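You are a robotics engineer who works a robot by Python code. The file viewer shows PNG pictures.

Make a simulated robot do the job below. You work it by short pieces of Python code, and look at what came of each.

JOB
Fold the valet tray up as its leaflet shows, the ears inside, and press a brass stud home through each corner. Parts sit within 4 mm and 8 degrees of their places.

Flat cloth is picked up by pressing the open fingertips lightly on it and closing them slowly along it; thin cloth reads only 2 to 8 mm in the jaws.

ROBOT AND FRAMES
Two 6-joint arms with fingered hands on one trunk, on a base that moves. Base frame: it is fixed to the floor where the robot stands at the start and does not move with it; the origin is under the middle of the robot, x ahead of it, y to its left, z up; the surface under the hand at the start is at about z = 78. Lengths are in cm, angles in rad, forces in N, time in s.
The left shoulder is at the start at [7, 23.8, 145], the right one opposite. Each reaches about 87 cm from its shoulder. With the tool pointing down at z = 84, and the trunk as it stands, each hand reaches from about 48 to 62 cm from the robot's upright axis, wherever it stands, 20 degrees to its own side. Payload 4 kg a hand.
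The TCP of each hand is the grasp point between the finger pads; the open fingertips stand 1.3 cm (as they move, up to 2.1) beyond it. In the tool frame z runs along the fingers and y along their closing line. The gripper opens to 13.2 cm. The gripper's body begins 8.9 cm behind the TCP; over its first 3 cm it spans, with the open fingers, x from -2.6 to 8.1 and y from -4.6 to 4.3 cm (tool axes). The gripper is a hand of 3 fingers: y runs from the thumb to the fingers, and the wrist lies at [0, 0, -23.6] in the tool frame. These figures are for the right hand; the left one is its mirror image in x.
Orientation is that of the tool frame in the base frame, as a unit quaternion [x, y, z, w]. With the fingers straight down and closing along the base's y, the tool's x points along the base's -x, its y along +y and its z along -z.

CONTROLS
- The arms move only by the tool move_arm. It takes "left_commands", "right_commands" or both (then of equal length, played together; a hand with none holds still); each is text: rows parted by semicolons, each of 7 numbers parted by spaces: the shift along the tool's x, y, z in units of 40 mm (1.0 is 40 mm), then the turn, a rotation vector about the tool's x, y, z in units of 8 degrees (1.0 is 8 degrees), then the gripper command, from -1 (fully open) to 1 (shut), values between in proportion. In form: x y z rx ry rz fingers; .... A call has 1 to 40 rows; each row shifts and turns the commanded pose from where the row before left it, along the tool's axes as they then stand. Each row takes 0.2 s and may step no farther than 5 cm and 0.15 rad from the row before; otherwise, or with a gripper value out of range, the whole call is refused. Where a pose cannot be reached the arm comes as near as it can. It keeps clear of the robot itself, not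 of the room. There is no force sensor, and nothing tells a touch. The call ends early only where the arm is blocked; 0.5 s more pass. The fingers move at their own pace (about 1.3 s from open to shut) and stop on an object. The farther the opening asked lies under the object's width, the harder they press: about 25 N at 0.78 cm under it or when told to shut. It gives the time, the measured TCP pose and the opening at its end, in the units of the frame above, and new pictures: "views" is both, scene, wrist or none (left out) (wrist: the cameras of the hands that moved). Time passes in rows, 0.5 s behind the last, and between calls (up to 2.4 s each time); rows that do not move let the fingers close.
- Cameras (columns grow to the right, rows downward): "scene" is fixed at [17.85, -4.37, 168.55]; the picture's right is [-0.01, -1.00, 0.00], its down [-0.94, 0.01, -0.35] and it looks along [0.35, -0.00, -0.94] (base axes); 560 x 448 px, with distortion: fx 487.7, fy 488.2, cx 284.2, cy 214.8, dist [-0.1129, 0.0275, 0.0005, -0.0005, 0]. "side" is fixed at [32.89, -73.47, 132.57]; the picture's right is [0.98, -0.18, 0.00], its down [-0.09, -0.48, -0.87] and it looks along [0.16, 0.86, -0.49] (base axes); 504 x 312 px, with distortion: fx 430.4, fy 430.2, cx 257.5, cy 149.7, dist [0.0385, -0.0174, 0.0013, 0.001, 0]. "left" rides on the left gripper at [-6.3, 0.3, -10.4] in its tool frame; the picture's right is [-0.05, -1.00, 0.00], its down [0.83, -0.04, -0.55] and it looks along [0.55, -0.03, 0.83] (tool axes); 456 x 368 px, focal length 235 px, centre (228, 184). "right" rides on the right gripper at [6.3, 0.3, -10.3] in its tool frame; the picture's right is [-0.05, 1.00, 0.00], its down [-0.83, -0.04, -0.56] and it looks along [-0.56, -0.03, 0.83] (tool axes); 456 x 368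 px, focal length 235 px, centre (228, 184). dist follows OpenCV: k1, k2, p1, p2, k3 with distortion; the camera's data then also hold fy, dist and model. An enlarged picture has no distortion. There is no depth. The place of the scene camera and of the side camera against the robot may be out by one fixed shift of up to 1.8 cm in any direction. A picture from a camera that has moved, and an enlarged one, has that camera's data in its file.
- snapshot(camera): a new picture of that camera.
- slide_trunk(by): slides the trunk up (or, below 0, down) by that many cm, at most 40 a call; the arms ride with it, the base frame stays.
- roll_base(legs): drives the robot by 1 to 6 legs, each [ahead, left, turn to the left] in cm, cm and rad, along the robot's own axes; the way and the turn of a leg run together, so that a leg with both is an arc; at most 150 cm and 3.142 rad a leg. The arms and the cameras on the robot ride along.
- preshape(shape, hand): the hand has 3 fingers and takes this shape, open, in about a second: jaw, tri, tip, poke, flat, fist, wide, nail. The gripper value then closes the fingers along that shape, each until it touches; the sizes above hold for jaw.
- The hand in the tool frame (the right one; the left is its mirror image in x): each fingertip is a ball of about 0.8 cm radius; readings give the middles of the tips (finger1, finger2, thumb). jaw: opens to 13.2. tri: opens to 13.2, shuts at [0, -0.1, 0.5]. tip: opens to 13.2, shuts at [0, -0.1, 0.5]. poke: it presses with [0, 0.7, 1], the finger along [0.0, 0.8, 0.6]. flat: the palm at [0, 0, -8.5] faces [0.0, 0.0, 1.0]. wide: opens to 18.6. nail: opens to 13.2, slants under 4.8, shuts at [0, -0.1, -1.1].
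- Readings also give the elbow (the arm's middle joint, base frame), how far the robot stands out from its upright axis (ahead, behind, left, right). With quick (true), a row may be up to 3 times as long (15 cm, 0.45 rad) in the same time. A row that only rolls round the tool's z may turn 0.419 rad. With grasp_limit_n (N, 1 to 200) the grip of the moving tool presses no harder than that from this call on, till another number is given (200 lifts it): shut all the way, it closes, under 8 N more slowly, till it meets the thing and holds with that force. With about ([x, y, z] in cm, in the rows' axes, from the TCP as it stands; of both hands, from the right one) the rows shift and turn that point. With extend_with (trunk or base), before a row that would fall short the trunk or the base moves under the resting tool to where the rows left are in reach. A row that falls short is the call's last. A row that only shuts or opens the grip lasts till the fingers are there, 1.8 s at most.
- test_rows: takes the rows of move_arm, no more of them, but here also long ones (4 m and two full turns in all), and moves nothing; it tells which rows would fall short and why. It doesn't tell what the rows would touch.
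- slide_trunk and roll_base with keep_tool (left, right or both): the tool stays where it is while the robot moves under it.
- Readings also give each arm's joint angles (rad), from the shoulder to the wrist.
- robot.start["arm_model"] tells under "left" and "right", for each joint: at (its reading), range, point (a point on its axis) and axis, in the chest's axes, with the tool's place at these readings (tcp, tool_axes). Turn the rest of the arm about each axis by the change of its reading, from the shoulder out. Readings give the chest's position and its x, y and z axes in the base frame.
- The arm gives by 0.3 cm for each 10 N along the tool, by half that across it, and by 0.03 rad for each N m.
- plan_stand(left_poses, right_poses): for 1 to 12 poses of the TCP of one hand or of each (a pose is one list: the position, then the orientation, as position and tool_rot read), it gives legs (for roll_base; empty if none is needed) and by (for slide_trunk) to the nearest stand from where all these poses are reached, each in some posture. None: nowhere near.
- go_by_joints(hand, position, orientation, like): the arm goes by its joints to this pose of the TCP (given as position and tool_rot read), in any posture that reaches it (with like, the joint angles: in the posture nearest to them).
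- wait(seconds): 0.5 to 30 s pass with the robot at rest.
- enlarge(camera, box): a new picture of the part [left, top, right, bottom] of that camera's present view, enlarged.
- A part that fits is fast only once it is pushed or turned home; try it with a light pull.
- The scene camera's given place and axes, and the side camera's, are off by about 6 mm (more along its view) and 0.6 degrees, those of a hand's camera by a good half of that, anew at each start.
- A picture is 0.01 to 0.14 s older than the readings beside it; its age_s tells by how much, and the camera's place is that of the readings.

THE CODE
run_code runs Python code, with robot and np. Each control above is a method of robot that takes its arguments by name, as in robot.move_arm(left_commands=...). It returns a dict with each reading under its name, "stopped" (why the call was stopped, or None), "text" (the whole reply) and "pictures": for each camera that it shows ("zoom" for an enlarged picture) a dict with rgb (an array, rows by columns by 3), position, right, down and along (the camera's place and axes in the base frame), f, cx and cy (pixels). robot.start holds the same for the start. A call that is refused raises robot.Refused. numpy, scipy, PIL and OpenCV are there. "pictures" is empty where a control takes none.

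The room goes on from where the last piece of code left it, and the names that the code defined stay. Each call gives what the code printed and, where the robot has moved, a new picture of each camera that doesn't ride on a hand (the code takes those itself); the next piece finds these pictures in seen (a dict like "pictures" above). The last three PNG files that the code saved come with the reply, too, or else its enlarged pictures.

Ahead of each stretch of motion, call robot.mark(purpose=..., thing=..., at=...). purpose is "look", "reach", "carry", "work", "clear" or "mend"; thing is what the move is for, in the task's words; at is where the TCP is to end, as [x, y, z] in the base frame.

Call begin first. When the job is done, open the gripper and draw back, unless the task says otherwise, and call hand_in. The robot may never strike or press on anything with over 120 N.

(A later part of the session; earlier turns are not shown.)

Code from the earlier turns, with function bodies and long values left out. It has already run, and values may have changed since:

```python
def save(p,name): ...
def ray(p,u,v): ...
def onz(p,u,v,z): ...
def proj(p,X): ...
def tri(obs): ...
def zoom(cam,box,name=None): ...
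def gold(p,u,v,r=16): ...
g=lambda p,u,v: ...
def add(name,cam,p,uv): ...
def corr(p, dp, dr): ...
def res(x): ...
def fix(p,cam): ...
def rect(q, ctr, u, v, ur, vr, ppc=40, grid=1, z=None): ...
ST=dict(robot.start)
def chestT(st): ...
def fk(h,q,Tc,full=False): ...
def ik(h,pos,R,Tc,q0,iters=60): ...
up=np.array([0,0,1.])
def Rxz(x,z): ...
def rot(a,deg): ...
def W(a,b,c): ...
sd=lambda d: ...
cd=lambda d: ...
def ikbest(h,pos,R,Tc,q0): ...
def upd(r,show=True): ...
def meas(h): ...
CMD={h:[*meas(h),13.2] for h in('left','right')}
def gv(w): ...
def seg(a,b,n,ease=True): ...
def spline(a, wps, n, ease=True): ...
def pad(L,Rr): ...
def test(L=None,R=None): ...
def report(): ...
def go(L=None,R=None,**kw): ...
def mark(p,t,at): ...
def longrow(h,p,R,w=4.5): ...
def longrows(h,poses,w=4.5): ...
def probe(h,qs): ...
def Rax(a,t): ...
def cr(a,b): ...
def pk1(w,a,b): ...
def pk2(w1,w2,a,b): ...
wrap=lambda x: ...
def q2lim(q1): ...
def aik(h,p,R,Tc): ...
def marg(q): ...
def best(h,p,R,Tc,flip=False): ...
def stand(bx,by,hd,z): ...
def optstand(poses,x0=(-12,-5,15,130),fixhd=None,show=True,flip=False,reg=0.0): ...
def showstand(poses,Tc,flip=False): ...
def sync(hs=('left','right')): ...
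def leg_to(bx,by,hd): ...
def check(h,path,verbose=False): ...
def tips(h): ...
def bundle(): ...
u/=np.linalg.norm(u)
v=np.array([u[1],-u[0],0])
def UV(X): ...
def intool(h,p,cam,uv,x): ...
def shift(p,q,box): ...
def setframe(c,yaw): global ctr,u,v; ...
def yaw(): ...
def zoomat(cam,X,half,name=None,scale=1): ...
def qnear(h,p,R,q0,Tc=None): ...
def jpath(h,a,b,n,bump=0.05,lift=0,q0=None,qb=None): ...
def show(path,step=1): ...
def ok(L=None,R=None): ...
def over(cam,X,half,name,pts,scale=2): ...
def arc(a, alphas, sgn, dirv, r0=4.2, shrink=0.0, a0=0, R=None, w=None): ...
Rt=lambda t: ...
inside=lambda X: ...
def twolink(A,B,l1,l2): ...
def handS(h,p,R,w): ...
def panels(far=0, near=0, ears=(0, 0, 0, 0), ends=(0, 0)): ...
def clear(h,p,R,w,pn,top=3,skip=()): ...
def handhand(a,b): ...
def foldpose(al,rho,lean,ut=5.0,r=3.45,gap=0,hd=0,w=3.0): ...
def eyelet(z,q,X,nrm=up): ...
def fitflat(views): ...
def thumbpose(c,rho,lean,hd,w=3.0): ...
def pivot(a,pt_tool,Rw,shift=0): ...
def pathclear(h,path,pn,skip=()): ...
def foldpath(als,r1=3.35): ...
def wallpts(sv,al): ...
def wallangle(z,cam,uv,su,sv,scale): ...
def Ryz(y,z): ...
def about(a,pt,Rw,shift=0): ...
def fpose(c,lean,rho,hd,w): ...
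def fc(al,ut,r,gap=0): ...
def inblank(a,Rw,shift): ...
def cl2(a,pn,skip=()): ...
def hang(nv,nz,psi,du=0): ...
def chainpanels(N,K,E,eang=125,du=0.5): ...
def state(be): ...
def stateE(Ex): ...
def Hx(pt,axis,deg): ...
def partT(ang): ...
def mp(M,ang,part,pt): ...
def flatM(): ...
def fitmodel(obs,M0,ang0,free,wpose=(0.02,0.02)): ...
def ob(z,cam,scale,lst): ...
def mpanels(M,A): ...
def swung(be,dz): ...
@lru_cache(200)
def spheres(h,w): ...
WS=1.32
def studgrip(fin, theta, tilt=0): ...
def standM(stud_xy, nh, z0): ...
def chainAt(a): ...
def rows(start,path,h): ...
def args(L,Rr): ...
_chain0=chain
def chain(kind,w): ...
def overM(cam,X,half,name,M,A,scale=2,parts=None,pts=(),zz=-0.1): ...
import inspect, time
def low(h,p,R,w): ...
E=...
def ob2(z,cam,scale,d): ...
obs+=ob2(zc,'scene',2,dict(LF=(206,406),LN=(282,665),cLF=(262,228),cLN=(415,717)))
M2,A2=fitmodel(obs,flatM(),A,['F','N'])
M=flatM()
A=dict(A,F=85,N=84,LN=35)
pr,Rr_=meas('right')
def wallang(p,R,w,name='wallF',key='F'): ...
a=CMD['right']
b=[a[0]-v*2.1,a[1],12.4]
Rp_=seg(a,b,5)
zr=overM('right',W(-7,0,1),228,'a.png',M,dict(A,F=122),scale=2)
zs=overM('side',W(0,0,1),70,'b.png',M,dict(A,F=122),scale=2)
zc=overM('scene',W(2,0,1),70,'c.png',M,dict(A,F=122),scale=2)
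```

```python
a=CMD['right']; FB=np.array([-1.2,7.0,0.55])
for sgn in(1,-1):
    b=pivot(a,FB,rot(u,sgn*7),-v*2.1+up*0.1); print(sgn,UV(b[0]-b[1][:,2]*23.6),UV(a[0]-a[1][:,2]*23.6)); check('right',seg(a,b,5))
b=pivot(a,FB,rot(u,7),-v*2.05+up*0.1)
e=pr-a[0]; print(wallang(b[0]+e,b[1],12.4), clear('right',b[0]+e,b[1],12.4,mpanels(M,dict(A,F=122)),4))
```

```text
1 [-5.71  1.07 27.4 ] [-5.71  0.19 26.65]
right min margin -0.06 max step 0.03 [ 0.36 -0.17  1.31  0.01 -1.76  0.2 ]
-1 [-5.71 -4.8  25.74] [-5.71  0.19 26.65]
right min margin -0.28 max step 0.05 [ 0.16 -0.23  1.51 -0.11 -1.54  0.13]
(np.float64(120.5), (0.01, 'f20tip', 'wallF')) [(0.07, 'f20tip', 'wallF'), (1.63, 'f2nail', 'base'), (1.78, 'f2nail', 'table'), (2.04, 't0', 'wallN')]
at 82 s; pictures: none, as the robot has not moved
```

```python
b=pivot(a,FB,rot(v,6)@rot(u,5),-v*2.1+up*0.05-u*0.8); print(UV(b[0]-b[1][:,2]*23.6))
print(wallang(b[0]+e,b[1],12.4), clear('right',b[0]+e,b[1],12.4,mpanels(M,dict(A,F=122)),4))
Rp_=seg(a,b,5); check('right',Rp_)
if ok(None,Rp_):
    mark('work','valet tray (far long wall)',b[0]); r=go(None,Rp_,views='none'); print(UV(tips('right')))
zr=overM('right',W(-7,0,1),228,'a.png',M,dict(A,F=122),scale=2)
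zs=overM('side',W(0,0,1),70,'b.png',M,dict(A,F=122),scale=2)
zc=overM('scene',W(2,0,1),70,'c.png',M,dict(A,F=122),scale=2)
```

```text
[-9.06  0.21 26.78]
(np.float64(122.0), (0.0, 'f20tip', 'wallF')) [(0.0, 'f20tip', 'wallF'), (1.58, 'f2nail', 'base'), (1.73, 'f2nail', 'table'), (1.98, 't0', 'wallN')]
right min margin -0.03 max step 0.05 [ 0.3  -0.1   1.39  0.17 -1.72  0.18]
t 84.4 stopped None
  left [35.48, 9.33, 80.27] [0.586, 0.664, -0.205, 0.417] w 1.69 [[-1.18, 0.86, 0.49], [1.15, 0.85, 0.44], [-0.01, -2.58, 0.37]] [0.546, -0.073, 0.0, 0.641, 0.916, -1.398, -0.613]
  right [40.28, -3.79, 81.88] [0.555, 0.821, 0.042, -0.129] w 12.44 [[1.18, 6.99, 0.57], [-1.17, 6.95, 0.61], [0.05, -7.17, 0.4]] [0.29, -0.093, 0.0, 1.391, 0.183, -1.716, 0.176]
  left meas-cmd [ 0.17 -0.09  0.59] [-0.11 -0.71  0.06]
  right meas-cmd [ 0.28 -0.09 -0.31] [ 0.65  0.03 -0.3 ]
   ["right joints allow a turn about the tool's z of: [2.793, -3.142]", 'chest position: [-9.82, -16.02, 133.93]']
[[-1.68  4.97  2.92]
 [-3.94  5.07  2.27]
 [-4.   -9.01  3.84]]
at 84 s; pictures: scene, side, a.png, b.png, c.png
```

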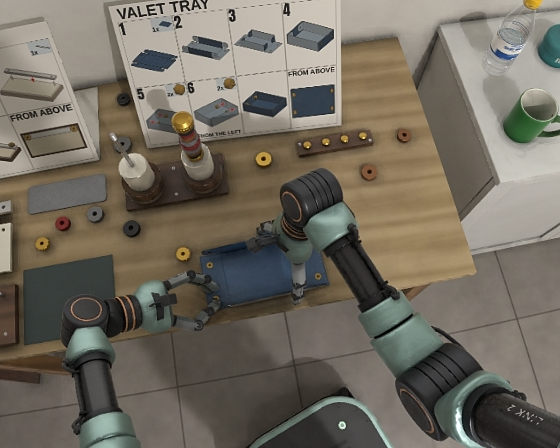

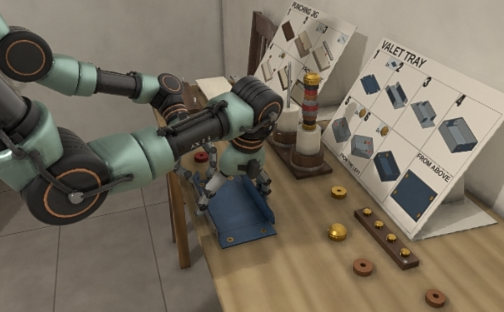

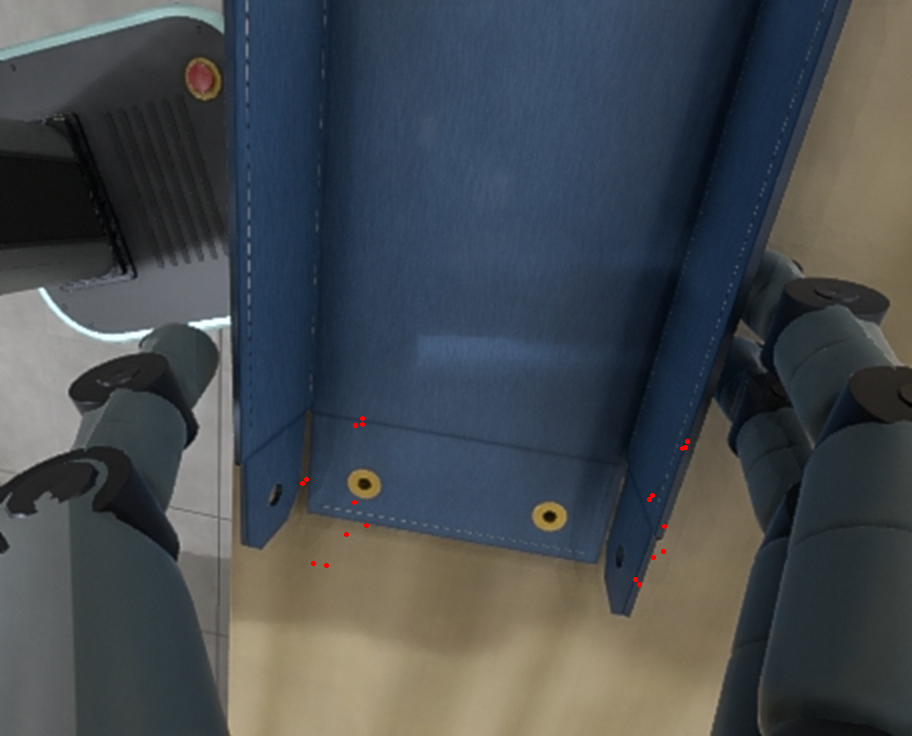

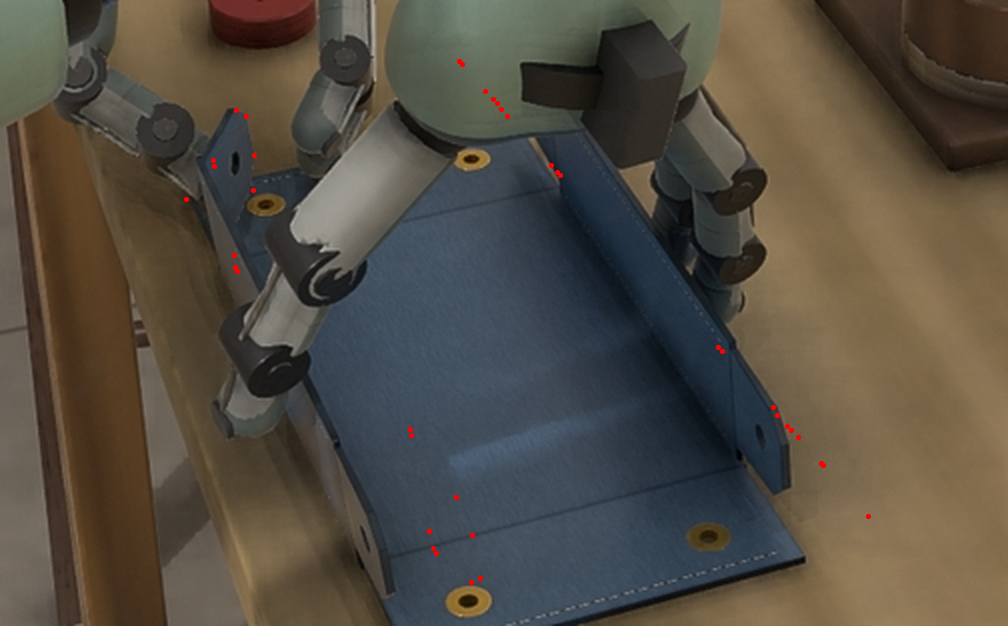

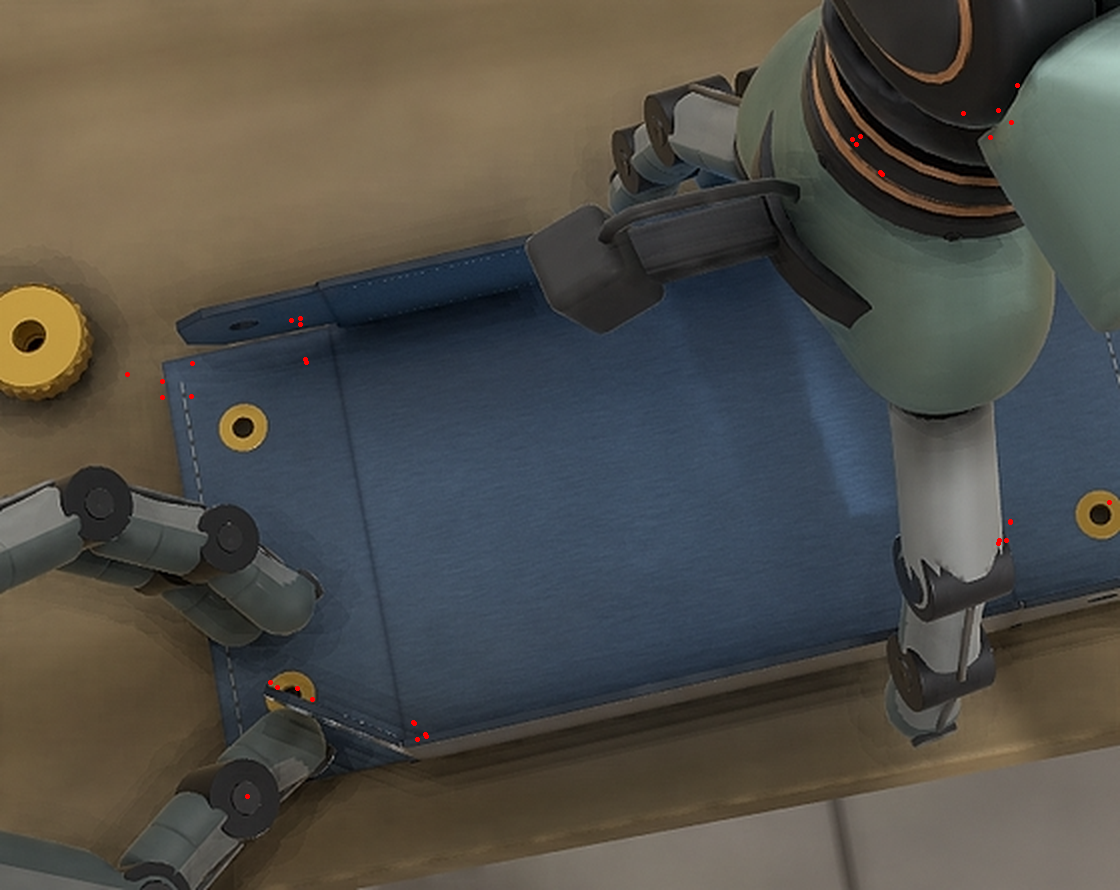

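```python
obs=ob2(zr,'right',2,dict(RN=(364,484),RF=(549,516),cRN=(239,464),cRF=(663,537)))
obs+=ob2(zs,'side',2,dict(RF=(708,537),RN=(468,601),LN=(265,204),LF=(471,158),cRN=(336,441),cRF=(732,343)))
obs+=ob2(zc,'scene',2,dict(LF=(243,427),LN=(291,694),RN=(1100,514),cLF=(317,284),cLN=(414,760)))
M2,A2=fitmodel(obs,flatM(),A,['F','N']); yw=np.degrees(np.arctan2(M2[1,0],M2[0,0])); print(M2, yw)
setframe(M2[:2,3],yw); M=flatM(); A=dict(A2)
print(UV(tips('left')),UV(tips('right')),[inside(W(a_,-5.5,0)) for a_ in(-11.7,11.7)])
```

```text
res [0.01 0.02 0.23 0.13 0.08 0.13 0.05 0.1  0.11 0.1  0.05 0.06 0.09 0.03 0.23] {'F': 92.5, 'N': 82.4}
[[ 0.98 -0.21 -0.   39.94]
 [ 0.21  0.98 -0.   -0.41]
 [ 0.01  0.    1.   78.2 ]
 [ 0.    0.    0.    1.  ]] 11.919859068924076
[[ 9.39 -1.63  2.91]
 [10.8  -1.28  1.09]
 [10.07 -4.82  1.31]] [[-0.84  6.23  2.92]
 [-3.08  6.56  2.27]
 [-4.54 -7.46  3.84]] [np.float64(3.5836068523614504), np.float64(2.6315180892061742)]
at 84 s; pictures: none, as the robot has not moved
```

```python
def earang(h,p,R,w,ear,A0,lo=0):
    # smallest angle >= lo from which on the ear is free of the hand
    X,r,N=handS(h,p,R,w); last=None
    for a in np.arange(160,lo-1,-1.0):
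        nm,o,e1,l1,e2,l2=[x for x in mpanels(M,dict(A0,**{ear:a})) if x[0]=='ear'+ear][0]
        D=X-o; aa=np.clip(D@e1,0,l1); bb=np.clip(D@e2,0,l2); d=np.linalg.norm(D-aa[:,None]*e1-bb[:,None]*e2,axis=1)-r-0.1
        k=d.argmin()
        if d[k]<0: return a+1,N[k],round(float(aa[k]),1),round(float(bb[k]),1)
    return lo,None
def earpose(h,uu,z,w,yw=0,lean=55,dv=0):
    s=-1 if h=='right' else 1
    R=rot(up,yw)@Rxz(u,-s*u*sd(lean)-up*cd(lean)); return [W(s*uu,dv,z)-R@np.array([0,0,0.45]),R,w]
A0=dict(A,F=86,N=86,RF=0,RN=0)
for yw_ in(0,-4,-7):
  for uu,w_ in((10.0,14),(9.9,10),(9.5,7.5),(9.1,5.4),(8.2,5.4),(7.8,5.4),(7.6,5.4),(7.4,5.4)):
    ps=earpose('right',uu,2.55,w_,yw_)
    print(yw_,uu,w_,earang('right',*ps,'RF',A0),earang('right',*ps,'RN',A0),clear('right',*ps,[x for x in mpanels(M,A0) if not x[0].startswith('ear')],2),'m %.2f'%best('right',ps[0],ps[1],chestT(ST))[1])
```

```text
0 10.0 14 (0, None) (0, None) [(1.02, 'f20tip', 'table'), (1.99, 'f20', 'endR')] m 0.69
0 9.9 10 (np.float64(26.0), 'f10tip', 1.7, 2.9) (np.float64(17.0), 't0tip', 2.5, 2.0) [(0.77, 'f20tip', 'endR'), (0.78, 'f2nail', 'table')] m 0.69
0 9.5 7.5 (np.float64(69.0), 'f1nail', 0.9, 2.7) (np.float64(48.0), 't0tip', 2.3, 1.9) [(0.55, 'f2nail', 'endR'), (0.71, 'f1nail', 'wallF')] m 0.69
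0 9.1 5.4 (np.float64(95.0), 'f1nail', 1.9, 2.6) (np.float64(69.0), 't0tip', 2.6, 1.8) [(0.52, 'f2nail', 'endR'), (0.69, 'f2nail', 'table')] m 0.69
0 8.2 5.4 (np.float64(119.0), 'f1nail', 2.1, 2.6) (np.float64(98.0), 'tnail', 1.4, 1.8) [(0.52, 'f2nail', 'endR'), (0.69, 'f2nail', 'table')] m 0.69
0 7.8 5.4 (np.float64(128.0), 'f1nail', 2.3, 2.6) (np.float64(114.0), 'tnail', 1.4, 1.8) [(0.52, 'f2nail', 'endR'), (0.64, 'f2nail', 'base')] m 0.69
0 7.6 5.4 (np.float64(132.0), 'f1nail', 2.4, 2.6) (np.float64(121.0), 'tnail', 1.5, 1.8) [(0.52, 'f2nail', 'endR'), (0.55, 'f2nail', 'base')] m 0.69
0 7.4 5.4 (np.float64(135.0), 'f1nail', 2.5, 2.6) (np.float64(127.0), 'tnail', 1.6, 1.8) [(0.52, 'f2nail', 'base'), (0.52, 'f2nail', 'endR')] m 0.69
-4 10.0 14 (0, None) (0, None) [(1.02, 'f20tip', 'table'), (1.91, 'f20', 'endR')] m 0.75
-4 9.9 10 (np.float64(21.0), 'f10tip', 2.1, 2.9) (np.float64(21.0), 't0tip', 2.0, 2.0) [(0.76, 'f20tip', 'endR'), (0.78, 'f2nail', 'table')] m 0.75
-4 9.5 7.5 (np.float64(57.0), 'f10tip', 2.0, 2.8) (np.float64(55.0), 't0tip', 2.0, 1.9) [(0.55, 'f2nail', 'endR'), (0.72, 'f2nail', 'table')] m 0.76
-4 9.1 5.4 (np.float64(86.0), 'f1nail', 1.8, 2.6) (np.float64(75.0), 't0tip', 2.4, 1.8) [(0.52, 'f2nail', 'endR'), (0.69, 'f2nail', 'table')] m 0.76
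-4 8.2 5.4 (np.float64(114.0), 'f1nail', 1.9, 2.6) (np.float64(109.0), 'tnail', 1.5, 1.8) [(0.52, 'f2nail', 'endR'), (0.69, 'f2nail', 'table')] m 0.76
-4 7.8 5.4 (np.float64(124.0), 'f1nail', 2.1, 2.6) (np.float64(122.0), 'tnail', 1.6, 1.8) [(0.52, 'f2nail', 'endR'), (0.69, 'f2nail', 'table')] m 0.76
-4 7.6 5.4 (np.float64(129.0), 'f1nail', 2.2, 2.6) (np.float64(128.0), 'tnail', 1.7, 1.8) [(0.52, 'f2nail', 'endR'), (0.67, 'f2nail', 'base')] m 0.76
-4 7.4 5.4 (np.float64(132.0), 'f1nail', 2.3, 2.6) (np.float64(133.0), 'tnail', 1.8, 1.8) [(0.52, 'f2nail', 'endR'), (0.58, 'f2nail', 'base')] m 0.76
-7 10.0 14 (0, None) (0, None) [(1.02, 'f20tip', 'table'), (1.87, 'f20', 'endR')] m 0.81
-7 9.9 10 (np.float64(18.0), 'f10tip', 2.5, 2.9) (np.float64(25.0), 't0tip', 1.7, 2.0) [(0.75, 'f20tip', 'endR'), (0.78, 'f2nail', 'table')] m 0.81
-7 9.5 7.5 (np.float64(51.0), 'f10tip', 2.2, 2.8) (np.float64(62.0), 't0tip', 1.7, 1.9) [(0.55, 'f2nail', 'endR'), (0.65, 'tnail', 'wallN')] m 0.81
-7 9.1 5.4 (np.float64(80.0), 'f1nail', 1.8, 2.6) (np.float64(83.0), 'tnail', 1.6, 1.8) [(0.52, 'f2nail', 'endR'), (0.69, 'f2nail', 'table')] m 0.81
-7 8.2 5.4 (np.float64(109.0), 'f1nail', 1.8, 2.6) (np.float64(116.0), 'tnail', 1.6, 1.8) [(0.52, 'f2nail', 'endR'), (0.69, 'f2nail', 'table')] m 0.81
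-7 7.8 5.4 (np.float64(120.0), 'f1nail', 1.9, 2.6) (np.float64(127.0), 'tnail', 1.8, 1.8) [(0.52, 'f2nail', 'endR'), (0.69, 'f2nail', 'table')] m 0.81
-7 7.6 5.4 (np.float64(125.0), 'f1nail', 2.0, 2.6) (np.float64(132.0), 'tnail', 1.9, 1.8) [(0.52, 'f2nail', 'endR'), (0.69, 'f2nail', 'table')] m 0.81
-7 7.4 5.4 (np.float64(130.0), 'f1nail', 2.1, 2.6) (np.float64(136.0), 'tnail', 2.0, 1.8) [(0.52, 'f2nail', 'endR'), (0.67, 'f2nail', 'base')] m 0.81
at 84 s; pictures: none, as the robot has not moved
```

```python
a=CMD['right']; pre=earpose('right',9.9,2.55,14.5,-5)
m1=[a[0]+v*0.9-u*1.0+up*0.1,rot(v,5)@a[1],14.5]
Rp_=spline(a,[m1,pre],9)
Rp_+=[earpose('right',uu,2.55,w_,-5) for uu,w_ in((9.9,12.5),(9.85,10.6),(9.7,8.8),(9.5,7.0),(9.3,5.4),(9.2,5.4),(9.2,5.4))]
check('right',Rp_); pathclear('right',Rp_[:10],mpanels(M,dict(A0,N=80,F=85)))
for x in Rp_[:9]: print(UV(x[0]),clear('right',*x,mpanels(M,dict(A0,N=80,F=85)),2))
l=CMD['left']; TBL=np.array([0,-2.5,0.45]); l2=pivot(l,TBL,rot(l[1][:,2],-5),up*0.08); print(UV(l2[0]+l2[1]@[1.2,0.86,0.45])-UV(l[0]+l[1]@[1.2,0.86,0.45]))
L=seg(l,l2,4)
print(ok(L,Rp_))
```

```text
right min margin 0.28 max step 0.16 [ 0.04  0.33  1.31  1.33 -1.21 -0.  ]
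right least clearances [((-0.33, 't1', 'earRN'), 9), ((-0.14, 't1', 'earRN'), 7), ((-0.07, 't1', 'earRN'), 6), ((-0.02, 't1', 'earRN'), 8)]
[-3.89  0.07  4.07] [(0.61, 't0', 'wallN'), (0.66, 'f10', 'wallF')]
[-4.65  0.32  4.09] [(0.37, 't0', 'wallN'), (0.88, 't0', 'earRN')]
[-5.52  0.39  4.06] [(0.27, 't0', 'wallN'), (0.49, 't0', 'earRN')]
[-6.49  0.4   3.97] [(0.21, 't0', 'wallN'), (0.31, 't0', 'earRN')]
[-7.47  0.37  3.82] [(0.19, 't0', 'earRN'), (0.5, 't0', 'wallN')]
[-8.39  0.28  3.6 ] [(0.06, 't0', 'earRN'), (0.31, 'f21', 'earRF')]
[-9.19  0.17  3.32] [(-0.07, 't1', 'earRN'), (0.48, 'f21', 'earRF')]
[-9.82  0.06  3.04] [(-0.14, 't1', 'earRN'), (0.7, 'f11', 'earRF')]
[-10.27  -0.03   2.81] [(-0.02, 't1', 'earRN'), (0.6, 'f10', 'earRF')]
[ 0.17 -0.07 -0.17]
True
at 84 s; pictures: scene, side
```

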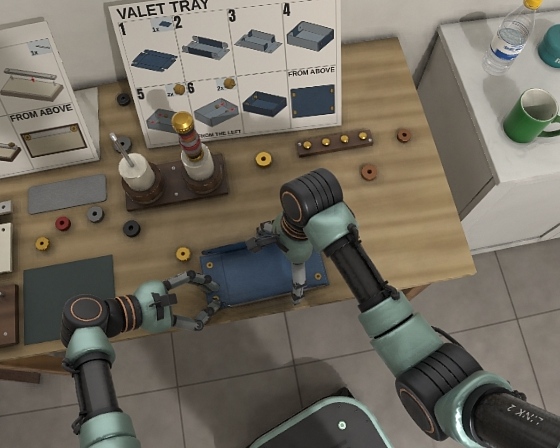

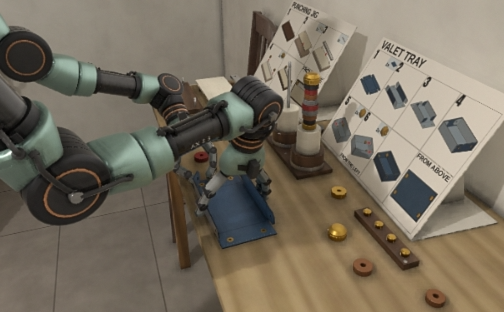

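```python
pre=earpose('right',9.9,2.55,15.5,-5,dv=-0.2)
m1=[a[0]+v*0.7-u*1.0+up*0.1,rot(v,5)@a[1],15.5]
Rp_=spline(a,[m1,pre],9); Rp_[-1][2]=14
Rp_+=[earpose('right',uu,2.55,w_,-5,dv=-0.1) for uu,w_ in((9.9,12.2),(9.85,10.5),(9.7,8.8),(9.5,7.0),(9.3,5.4),(9.2,5.4),(9.2,5.4))]
pathclear('right',Rp_[:8],mpanels(M,dict(A0,N=80,F=85)))
if ok(L,Rp_):
    mark('reach','valet tray ears (right end)',pre[0]); 
    r=go(L,Rp_[:9],views='none') if False else None
    mark('work','valet tray ears (right end)',Rp_[-1][0]); r=go(L,Rp_,views='none'); print(UV(tips('right')),UV(tips('left')))
A=dict(A,F=88,N=84,RF=78,RN=78,LN=35)
zr=overM('right',W(-7,0,1),170,'a.png',M,A,scale=2)
zs=overM('side',W(0,0,1),70,'b.png',M,A,scale=2)
zc=overM('scene',W(0,0,1),76,'c.png',M,A,scale=2)
```

```text
right least clearances [((0.45, 't1', 'earRN'), 7), ((0.48, 't1', 'earRN'), 6), ((0.54, 'f21', 'earRF'), 5), ((0.81, 't0', 'earRN'), 4)]
t 88.8 stopped None
  left [35.55, 9.45, 80.24] [0.558, 0.688, -0.221, 0.408] w 1.73 [[-1.18, 0.86, 0.49], [1.15, 0.85, 0.44], [-0.01, -2.58, 0.37]] [0.557, -0.073, 0.0, 0.625, 0.92, -1.391, -0.536]
  right [41.91, -9.9, 80.66] [0.587, 0.662, 0.307, -0.349] w 8.2 [[1.18, 4.92, 0.44], [-1.18, 4.83, 0.51], [-0.07, -5.02, 0.38]] [0.035, 0.33, 0.0, 1.299, 1.344, -1.201, -0.019]
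  left meas-cmd [ 0.24 -0.1   0.65] [ 0.07 -0.95 -0.02]
  right meas-cmd [ 0.12 -0.1  -0.35] [0.4  0.24 0.05]
   ["left joints allow a turn about the tool's z of: [2.443, -3.491]", "right joints allow a turn about the tool's z of: [2.967, -2.967]", 'chest position: [-9.8, -16.02, 133.96]']
[[ -9.09   4.96   3.17]
 [-10.36   4.75   1.18]
 [ -8.99  -5.02   2.2 ]] [[ 9.54 -1.43  2.84]
 [10.94 -1.27  0.99]
 [10.05 -4.75  1.45]]
at 91 s; pictures: scene, side, a.png, b.png, c.png
```

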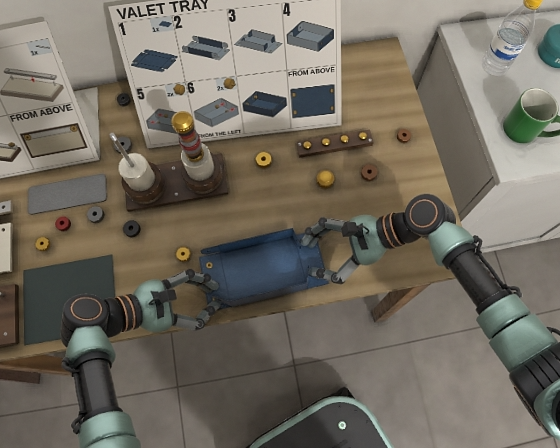

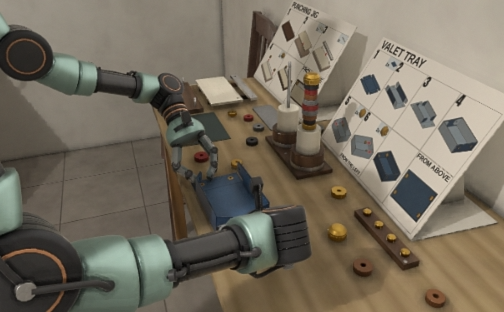

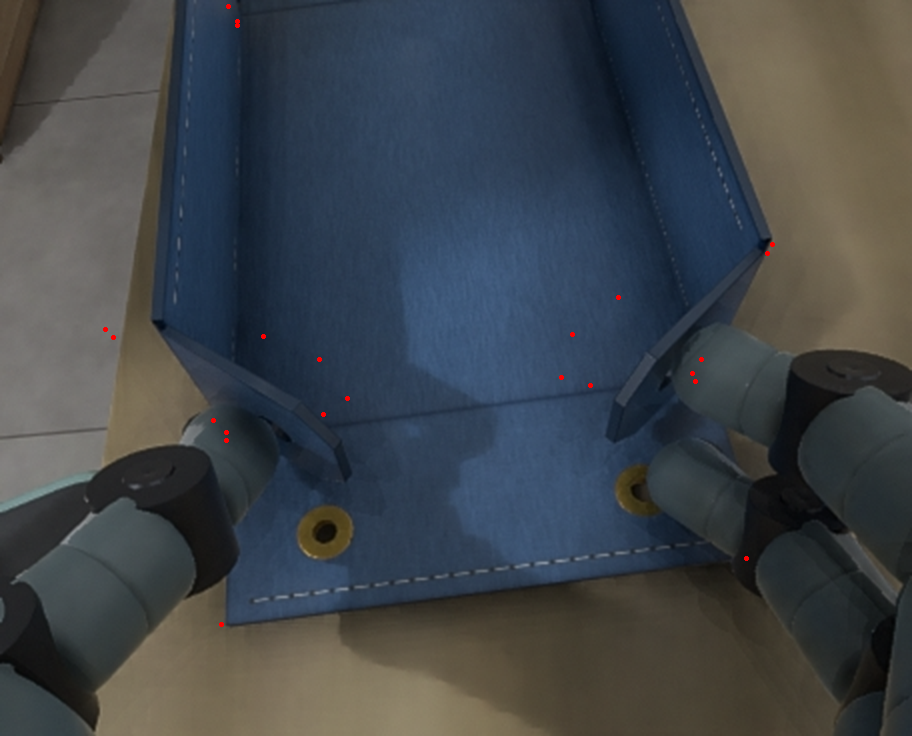

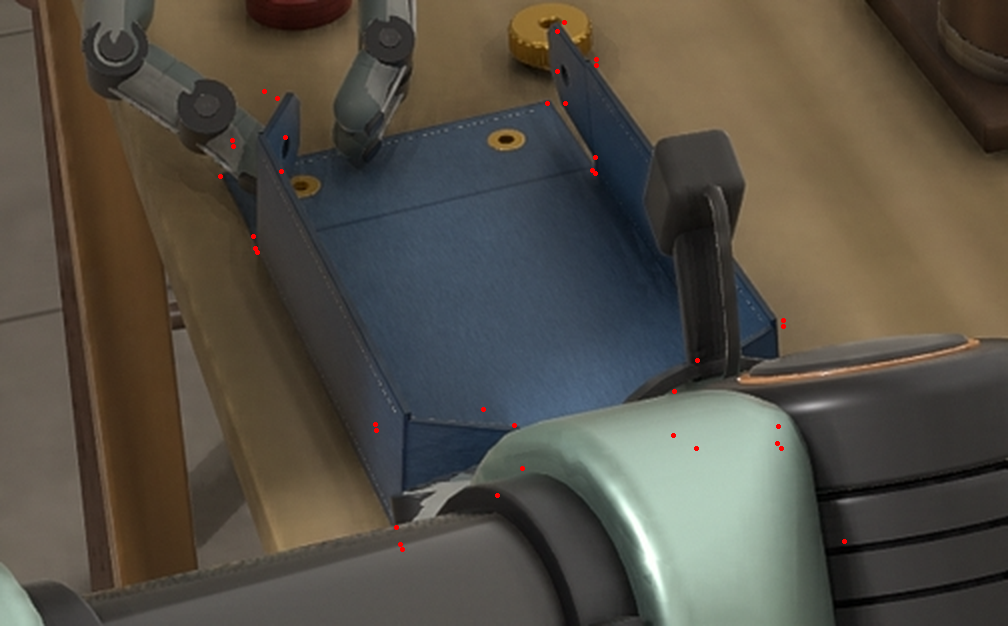

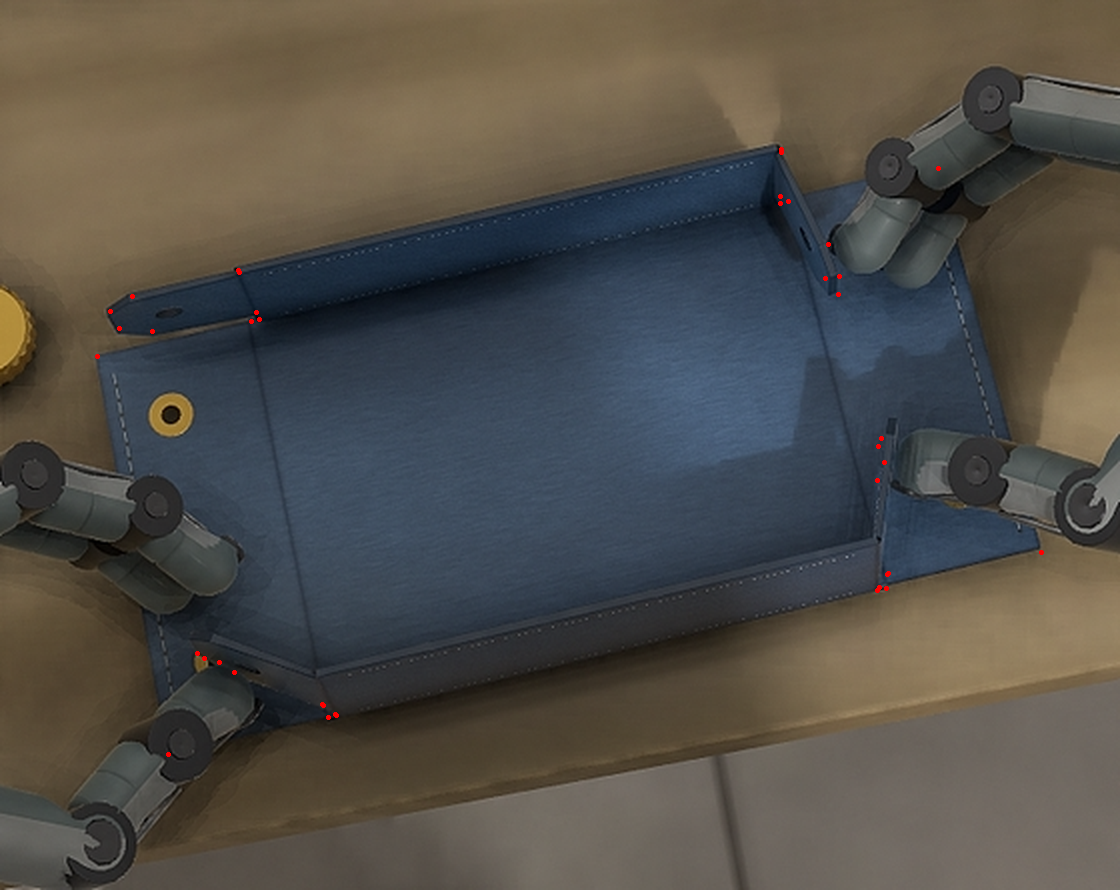

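```python
r=upd(robot.wait(seconds=0.5)); print(UV(tips('right')))
zr=overM('right',W(-7,0,1),170,'a.png',M,dict(A,N=94),scale=2,pts=tips('right'))
zc=overM('scene',W(-8,0,1),40,'c.png',M,dict(A,N=94),scale=2,pts=tips('right'))
```

```text
t 91.4 stopped None
  left [35.55, 9.45, 80.24] [0.558, 0.688, -0.221, 0.408] w 1.73 [[-1.18, 0.86, 0.49], [1.15, 0.85, 0.44], [-0.01, -2.58, 0.37]] [0.557, -0.073, 0.0, 0.625, 0.92, -1.391, -0.534]
  right [41.92, -9.93, 80.69] [0.587, 0.662, 0.307, -0.349] w 4.63 [[1.12, 2.94, 0.46], [-1.15, 3.0, 0.44], [0.04, -3.12, 0.36]] [0.035, 0.332, 0.0, 1.299, 1.344, -1.201, -0.019]
[[ -8.97   2.98   3.14]
 [-10.27   2.93   1.28]
 [ -9.14  -3.12   2.33]]
at 92 s; pictures: scene, side, a.png, c.png
```

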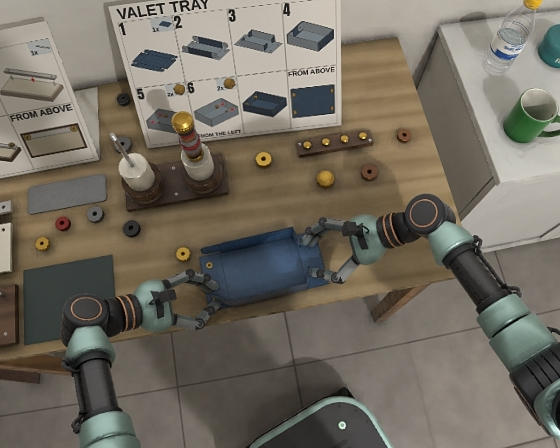

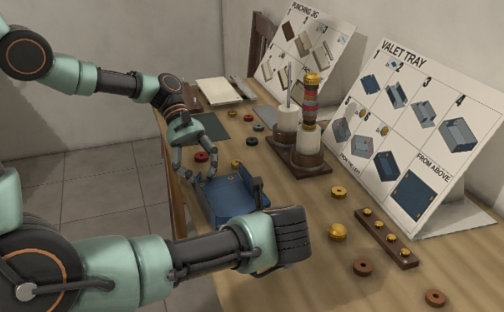

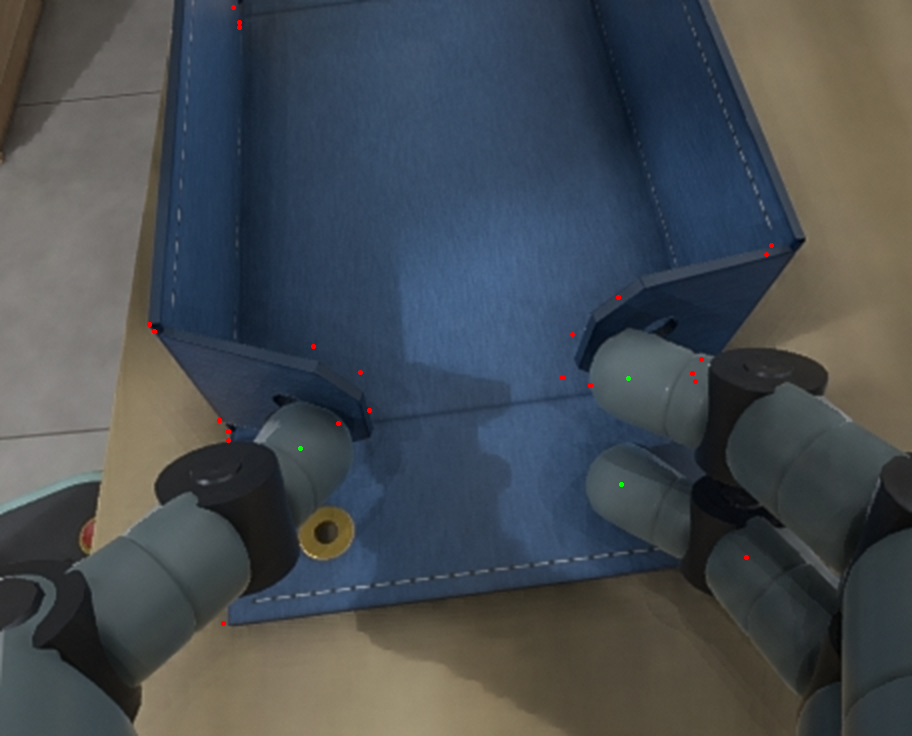

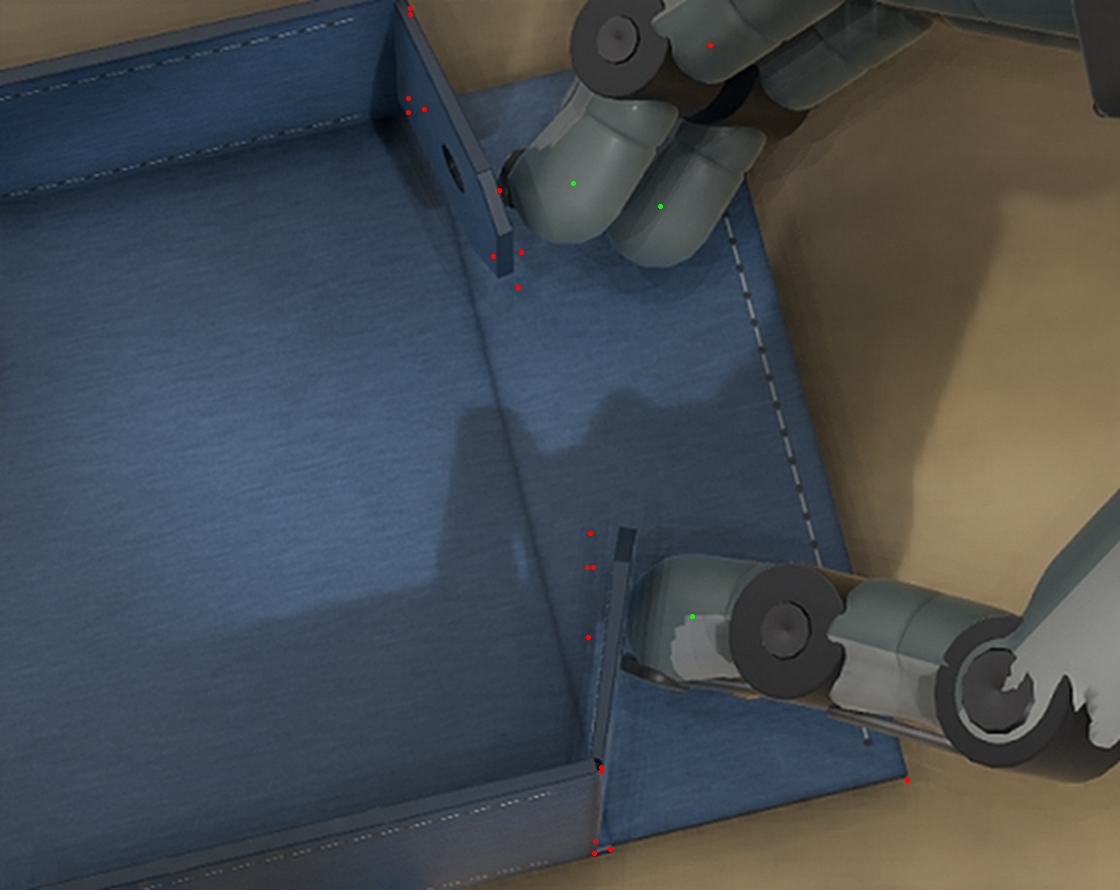

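```python
pr,Rr_=meas('right'); a=CMD['right']; A0=dict(A,F=85,N=92)
print(earang('right',pr,Rr_,4.5,'RF',A0),earang('right',pr,Rr_,4.5,'RN',A0))
for yw_ in(-2,-4,-6):
  for du in(1.0,1.2,1.4):
    b=pivot([pr,Rr_,4.5],np.array([0,0,0.45]),rot(up,yw_),u*du+v*0.15); print(yw_,du,earang('right',*b,'RF',A0),earang('right',*b,'RN',A0))
```

```text
(np.float64(81.0), 'f1nail', 2.4, 2.2) (np.float64(71.0), 't0tip', 2.7, 1.8)
-2 1.0 (np.float64(103.0), 'f1nail', 2.1, 2.2) (np.float64(106.0), 'tnail', 1.9, 1.6)
-2 1.2 (np.float64(109.0), 'f1nail', 2.2, 2.2) (np.float64(111.0), 'tnail', 2.0, 1.6)
-2 1.4 (np.float64(113.0), 'f1nail', 2.2, 2.2) (np.float64(116.0), 'tnail', 2.1, 1.6)
-4 1.0 (np.float64(100.0), 'f1nail', 2.1, 2.2) (np.float64(109.0), 'tnail', 2.0, 1.6)
-4 1.2 (np.float64(106.0), 'f1nail', 2.1, 2.2) (np.float64(114.0), 'tnail', 2.1, 1.6)
-4 1.4 (np.float64(111.0), 'f1nail', 2.2, 2.2) (np.float64(119.0), 'tnail', 2.1, 1.6)
-6 1.0 (np.float64(97.0), 'f1nail', 2.0, 2.3) (np.float64(111.0), 'tnail', 2.1, 1.6)
-6 1.2 (np.float64(103.0), 'f1nail', 2.1, 2.3) (np.float64(116.0), 'tnail', 2.2, 1.6)
-6 1.4 (np.float64(108.0), 'f1nail', 2.1, 2.3) (np.float64(121.0), 'tnail', 2.3, 1.6)
at 92 s; pictures: none, as the robot has not moved
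```

```python
b=pivot(a,np.array([0,0,0.45]),rot(up,-1),u*1.32+v*0.15)
Rp_=seg(a,b,4)
if ok(None,Rp_):
    mark('work','valet tray ears (right end)',b[0]); r=go(None,Rp_,views='none'); print(UV(tips('right')))
pr,Rr_=meas('right'); print(earang('right',pr,Rr_,ST['right_grip_width'],'RF',A0),earang('right',pr,Rr_,ST['right_grip_width'],'RN',A0))
zr=overM('right',W(-7,0,1),170,'a.png',M,dict(A0,RF=112,RN=112),scale=2,pts=tips('right'))
zc=overM('scene',W(-7,0,1),40,'c.png',M,dict(A0,RF=112,RN=112),scale=2,pts=tips('right'))
```

```text
t 93.3 stopped None
  left [35.54, 9.45, 80.24] [0.558, 0.688, -0.221, 0.408] w 1.73 [[-1.18, 0.86, 0.49], [1.15, 0.85, 0.44], [-0.01, -2.58, 0.37]] [0.555, -0.073, 0.0, 0.625, 0.92, -1.391, -0.534]
  right [41.67, -8.53, 80.75] [0.593, 0.656, 0.311, -0.348] w 5.22 [[1.21, 3.39, 0.49], [-1.23, 3.45, 0.47], [0.02, -3.4, 0.45]] [0.035, 0.3, 0.0, 1.316, 1.311, -1.183, 0.01]
  left meas-cmd [ 0.23 -0.1   0.65] [ 0.07 -0.95 -0.02]
  right meas-cmd [ 0.01 -0.05 -0.26] [ 0.62  0.33 -0.  ]
   ["right joints allow a turn about the tool's z of: [2.967, -2.967]", 'chest position: [-9.81, -16.02, 133.96]']
[[-7.57  3.5   3.26]
 [-8.97  3.4   1.25]
 [-7.56 -3.33  2.33]]
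(np.float64(117.0), 'f1nail', 2.0, 2.3) (np.float64(124.0), 'tnail', 1.6, 1.7)
at 93 s; pictures: scene, side, a.png, c.png
```

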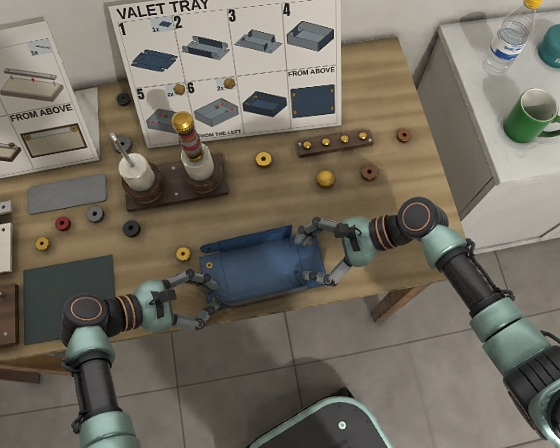

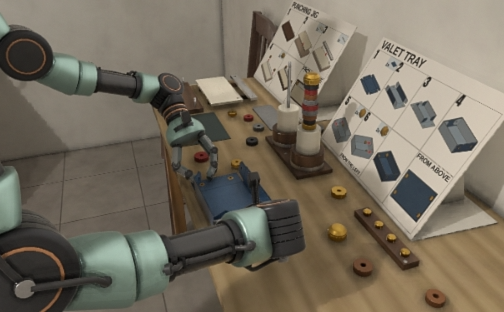

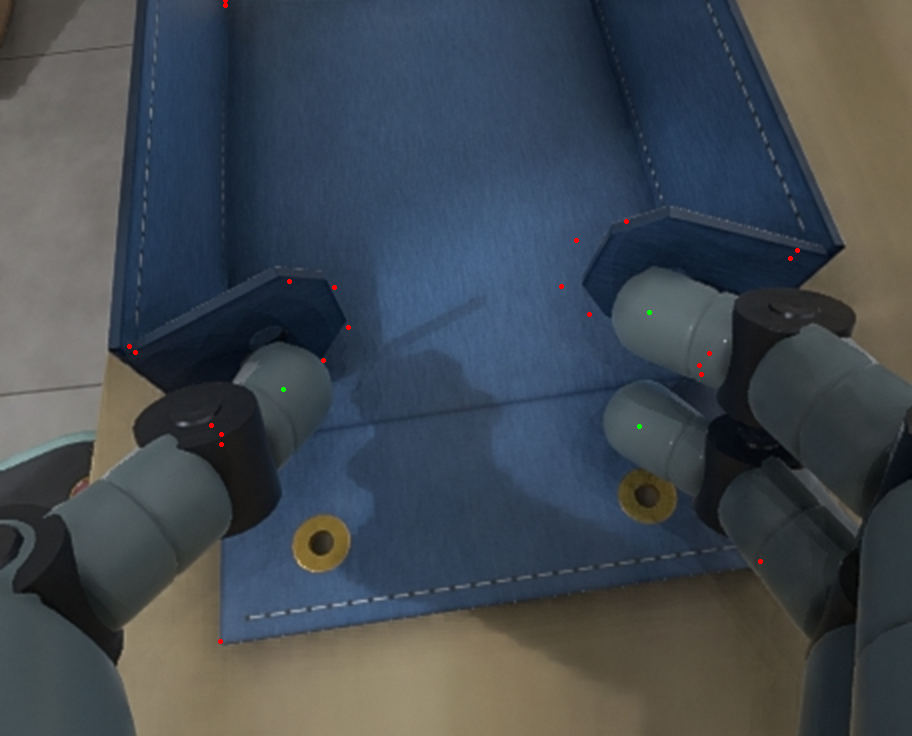

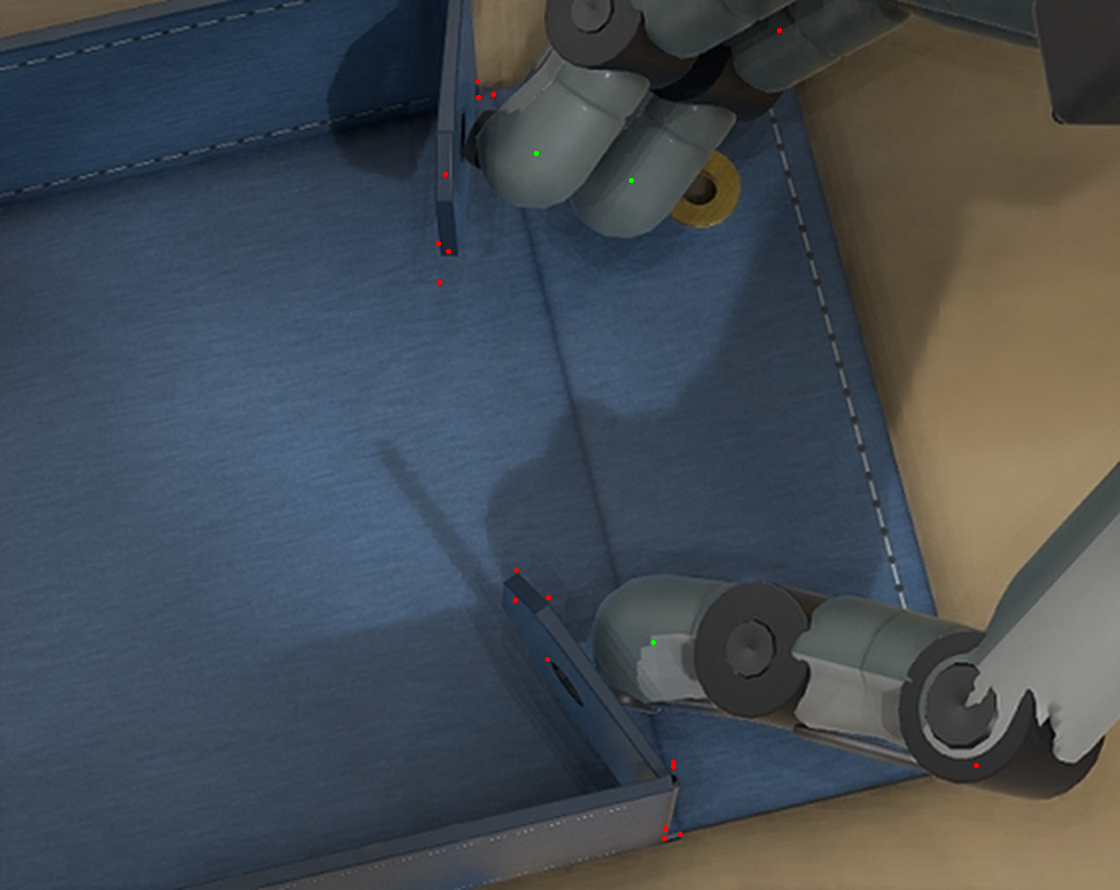

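```python
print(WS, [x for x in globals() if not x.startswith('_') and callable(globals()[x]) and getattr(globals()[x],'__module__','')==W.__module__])
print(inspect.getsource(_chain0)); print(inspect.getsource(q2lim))
AS=dict(F=90,N=90,LF=90,RF=90,LN=90,RN=90,L=90,R=90)
def insertpose(MS,side,psi,theta=60,hb=0.95,back=0.0,lift=0.0,tilt=(0,0),end='R'):
    # MS standing tray; side 'F' or 'N'; pinch point hb above the head's underside
    n=-MS[:3,2]; nh=np.degrees(np.arctan2(n[1],n[0]))
    e=mp(MS,AS,end,((-10.03 if end=='R' else 10.03),3.4 if side=='F' else -3.4,0)); base=e+up*0.23
    right=np.cross(n,up); s=-1 if (e-MS[:3,3])@right>0 else 1
    G,c=studgrip('f2',theta); Rh=rot(up,nh+s*psi); R=Rh@G
    pp=base+up*(hb+lift)-Rh[:,0]*back; ps=[pp-R@c,R,WS]
    tip=base-up*0.3
    return about(ps,tip,rot(n,tilt[0]*s)@rot(right,tilt[1]))
MS=standM((41,-7),102,77.95); print(UV(mp(MS,AS,'R',(-10.03,3.4,0))),MS)
pn=[x for x in mpanels(MS,AS) if x[0] not in('endR','earRF','earRN')]
for side in 'FN':
  for th in(50,60,70):
    for back in(0,0.3):
      rr=[(clear('right',*insertpose(MS,side,psi,th,back=back),pn,3),psi) for psi in range(20,75,3)]
      rr=[([c for c in x if c[2]!='table'],psi) for x,psi in rr]
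      print(side,th,back,max(rr,key=lambda t:t[0][0][0]))
```

```text
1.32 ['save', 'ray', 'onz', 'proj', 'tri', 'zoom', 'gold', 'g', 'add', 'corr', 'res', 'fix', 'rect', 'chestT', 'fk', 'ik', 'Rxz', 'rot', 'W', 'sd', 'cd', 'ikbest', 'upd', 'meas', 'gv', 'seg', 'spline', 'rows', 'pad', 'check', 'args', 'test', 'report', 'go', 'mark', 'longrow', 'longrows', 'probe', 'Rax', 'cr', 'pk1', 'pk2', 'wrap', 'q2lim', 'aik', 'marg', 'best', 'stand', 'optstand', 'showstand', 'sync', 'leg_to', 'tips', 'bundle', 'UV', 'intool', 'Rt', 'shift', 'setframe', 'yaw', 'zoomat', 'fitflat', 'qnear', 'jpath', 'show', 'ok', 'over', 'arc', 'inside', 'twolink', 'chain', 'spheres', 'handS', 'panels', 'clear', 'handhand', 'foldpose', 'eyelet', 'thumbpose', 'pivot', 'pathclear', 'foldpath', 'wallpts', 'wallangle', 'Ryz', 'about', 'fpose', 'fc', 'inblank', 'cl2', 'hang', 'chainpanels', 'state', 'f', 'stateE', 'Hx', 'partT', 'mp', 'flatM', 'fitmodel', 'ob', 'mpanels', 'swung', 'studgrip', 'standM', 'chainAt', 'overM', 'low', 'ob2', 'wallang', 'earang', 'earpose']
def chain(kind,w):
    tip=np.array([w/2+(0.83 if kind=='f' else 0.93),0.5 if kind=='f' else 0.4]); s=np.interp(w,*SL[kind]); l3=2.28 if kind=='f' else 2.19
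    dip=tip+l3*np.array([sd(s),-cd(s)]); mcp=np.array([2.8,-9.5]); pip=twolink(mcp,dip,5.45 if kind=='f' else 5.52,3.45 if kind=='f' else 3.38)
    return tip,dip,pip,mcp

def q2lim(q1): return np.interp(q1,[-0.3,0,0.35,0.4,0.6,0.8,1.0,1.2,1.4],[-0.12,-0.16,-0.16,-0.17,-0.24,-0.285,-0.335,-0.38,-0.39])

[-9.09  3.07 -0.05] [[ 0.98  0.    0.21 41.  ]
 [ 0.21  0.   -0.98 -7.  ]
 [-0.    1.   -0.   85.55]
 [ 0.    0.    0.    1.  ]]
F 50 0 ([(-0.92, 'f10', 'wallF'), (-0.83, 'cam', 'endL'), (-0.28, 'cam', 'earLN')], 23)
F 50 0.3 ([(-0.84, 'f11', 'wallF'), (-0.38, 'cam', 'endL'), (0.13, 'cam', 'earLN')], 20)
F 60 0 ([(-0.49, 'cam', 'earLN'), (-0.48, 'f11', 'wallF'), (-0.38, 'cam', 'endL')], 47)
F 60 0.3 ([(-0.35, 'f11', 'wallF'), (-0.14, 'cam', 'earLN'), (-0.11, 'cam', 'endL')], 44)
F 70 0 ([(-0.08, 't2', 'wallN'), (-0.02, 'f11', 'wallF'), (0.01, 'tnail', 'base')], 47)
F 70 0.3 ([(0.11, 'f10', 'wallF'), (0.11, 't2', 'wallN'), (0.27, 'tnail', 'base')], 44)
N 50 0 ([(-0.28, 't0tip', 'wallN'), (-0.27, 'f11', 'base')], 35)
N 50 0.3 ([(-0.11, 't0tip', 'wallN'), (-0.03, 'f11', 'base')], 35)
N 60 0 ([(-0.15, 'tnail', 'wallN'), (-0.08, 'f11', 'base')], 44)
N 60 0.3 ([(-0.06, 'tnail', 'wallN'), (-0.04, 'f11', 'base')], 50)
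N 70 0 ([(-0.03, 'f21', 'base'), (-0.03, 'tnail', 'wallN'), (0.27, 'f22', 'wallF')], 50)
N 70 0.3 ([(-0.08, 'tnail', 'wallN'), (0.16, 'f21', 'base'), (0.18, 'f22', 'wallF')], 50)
at 93 s; pictures: none, as the robot has not moved
```

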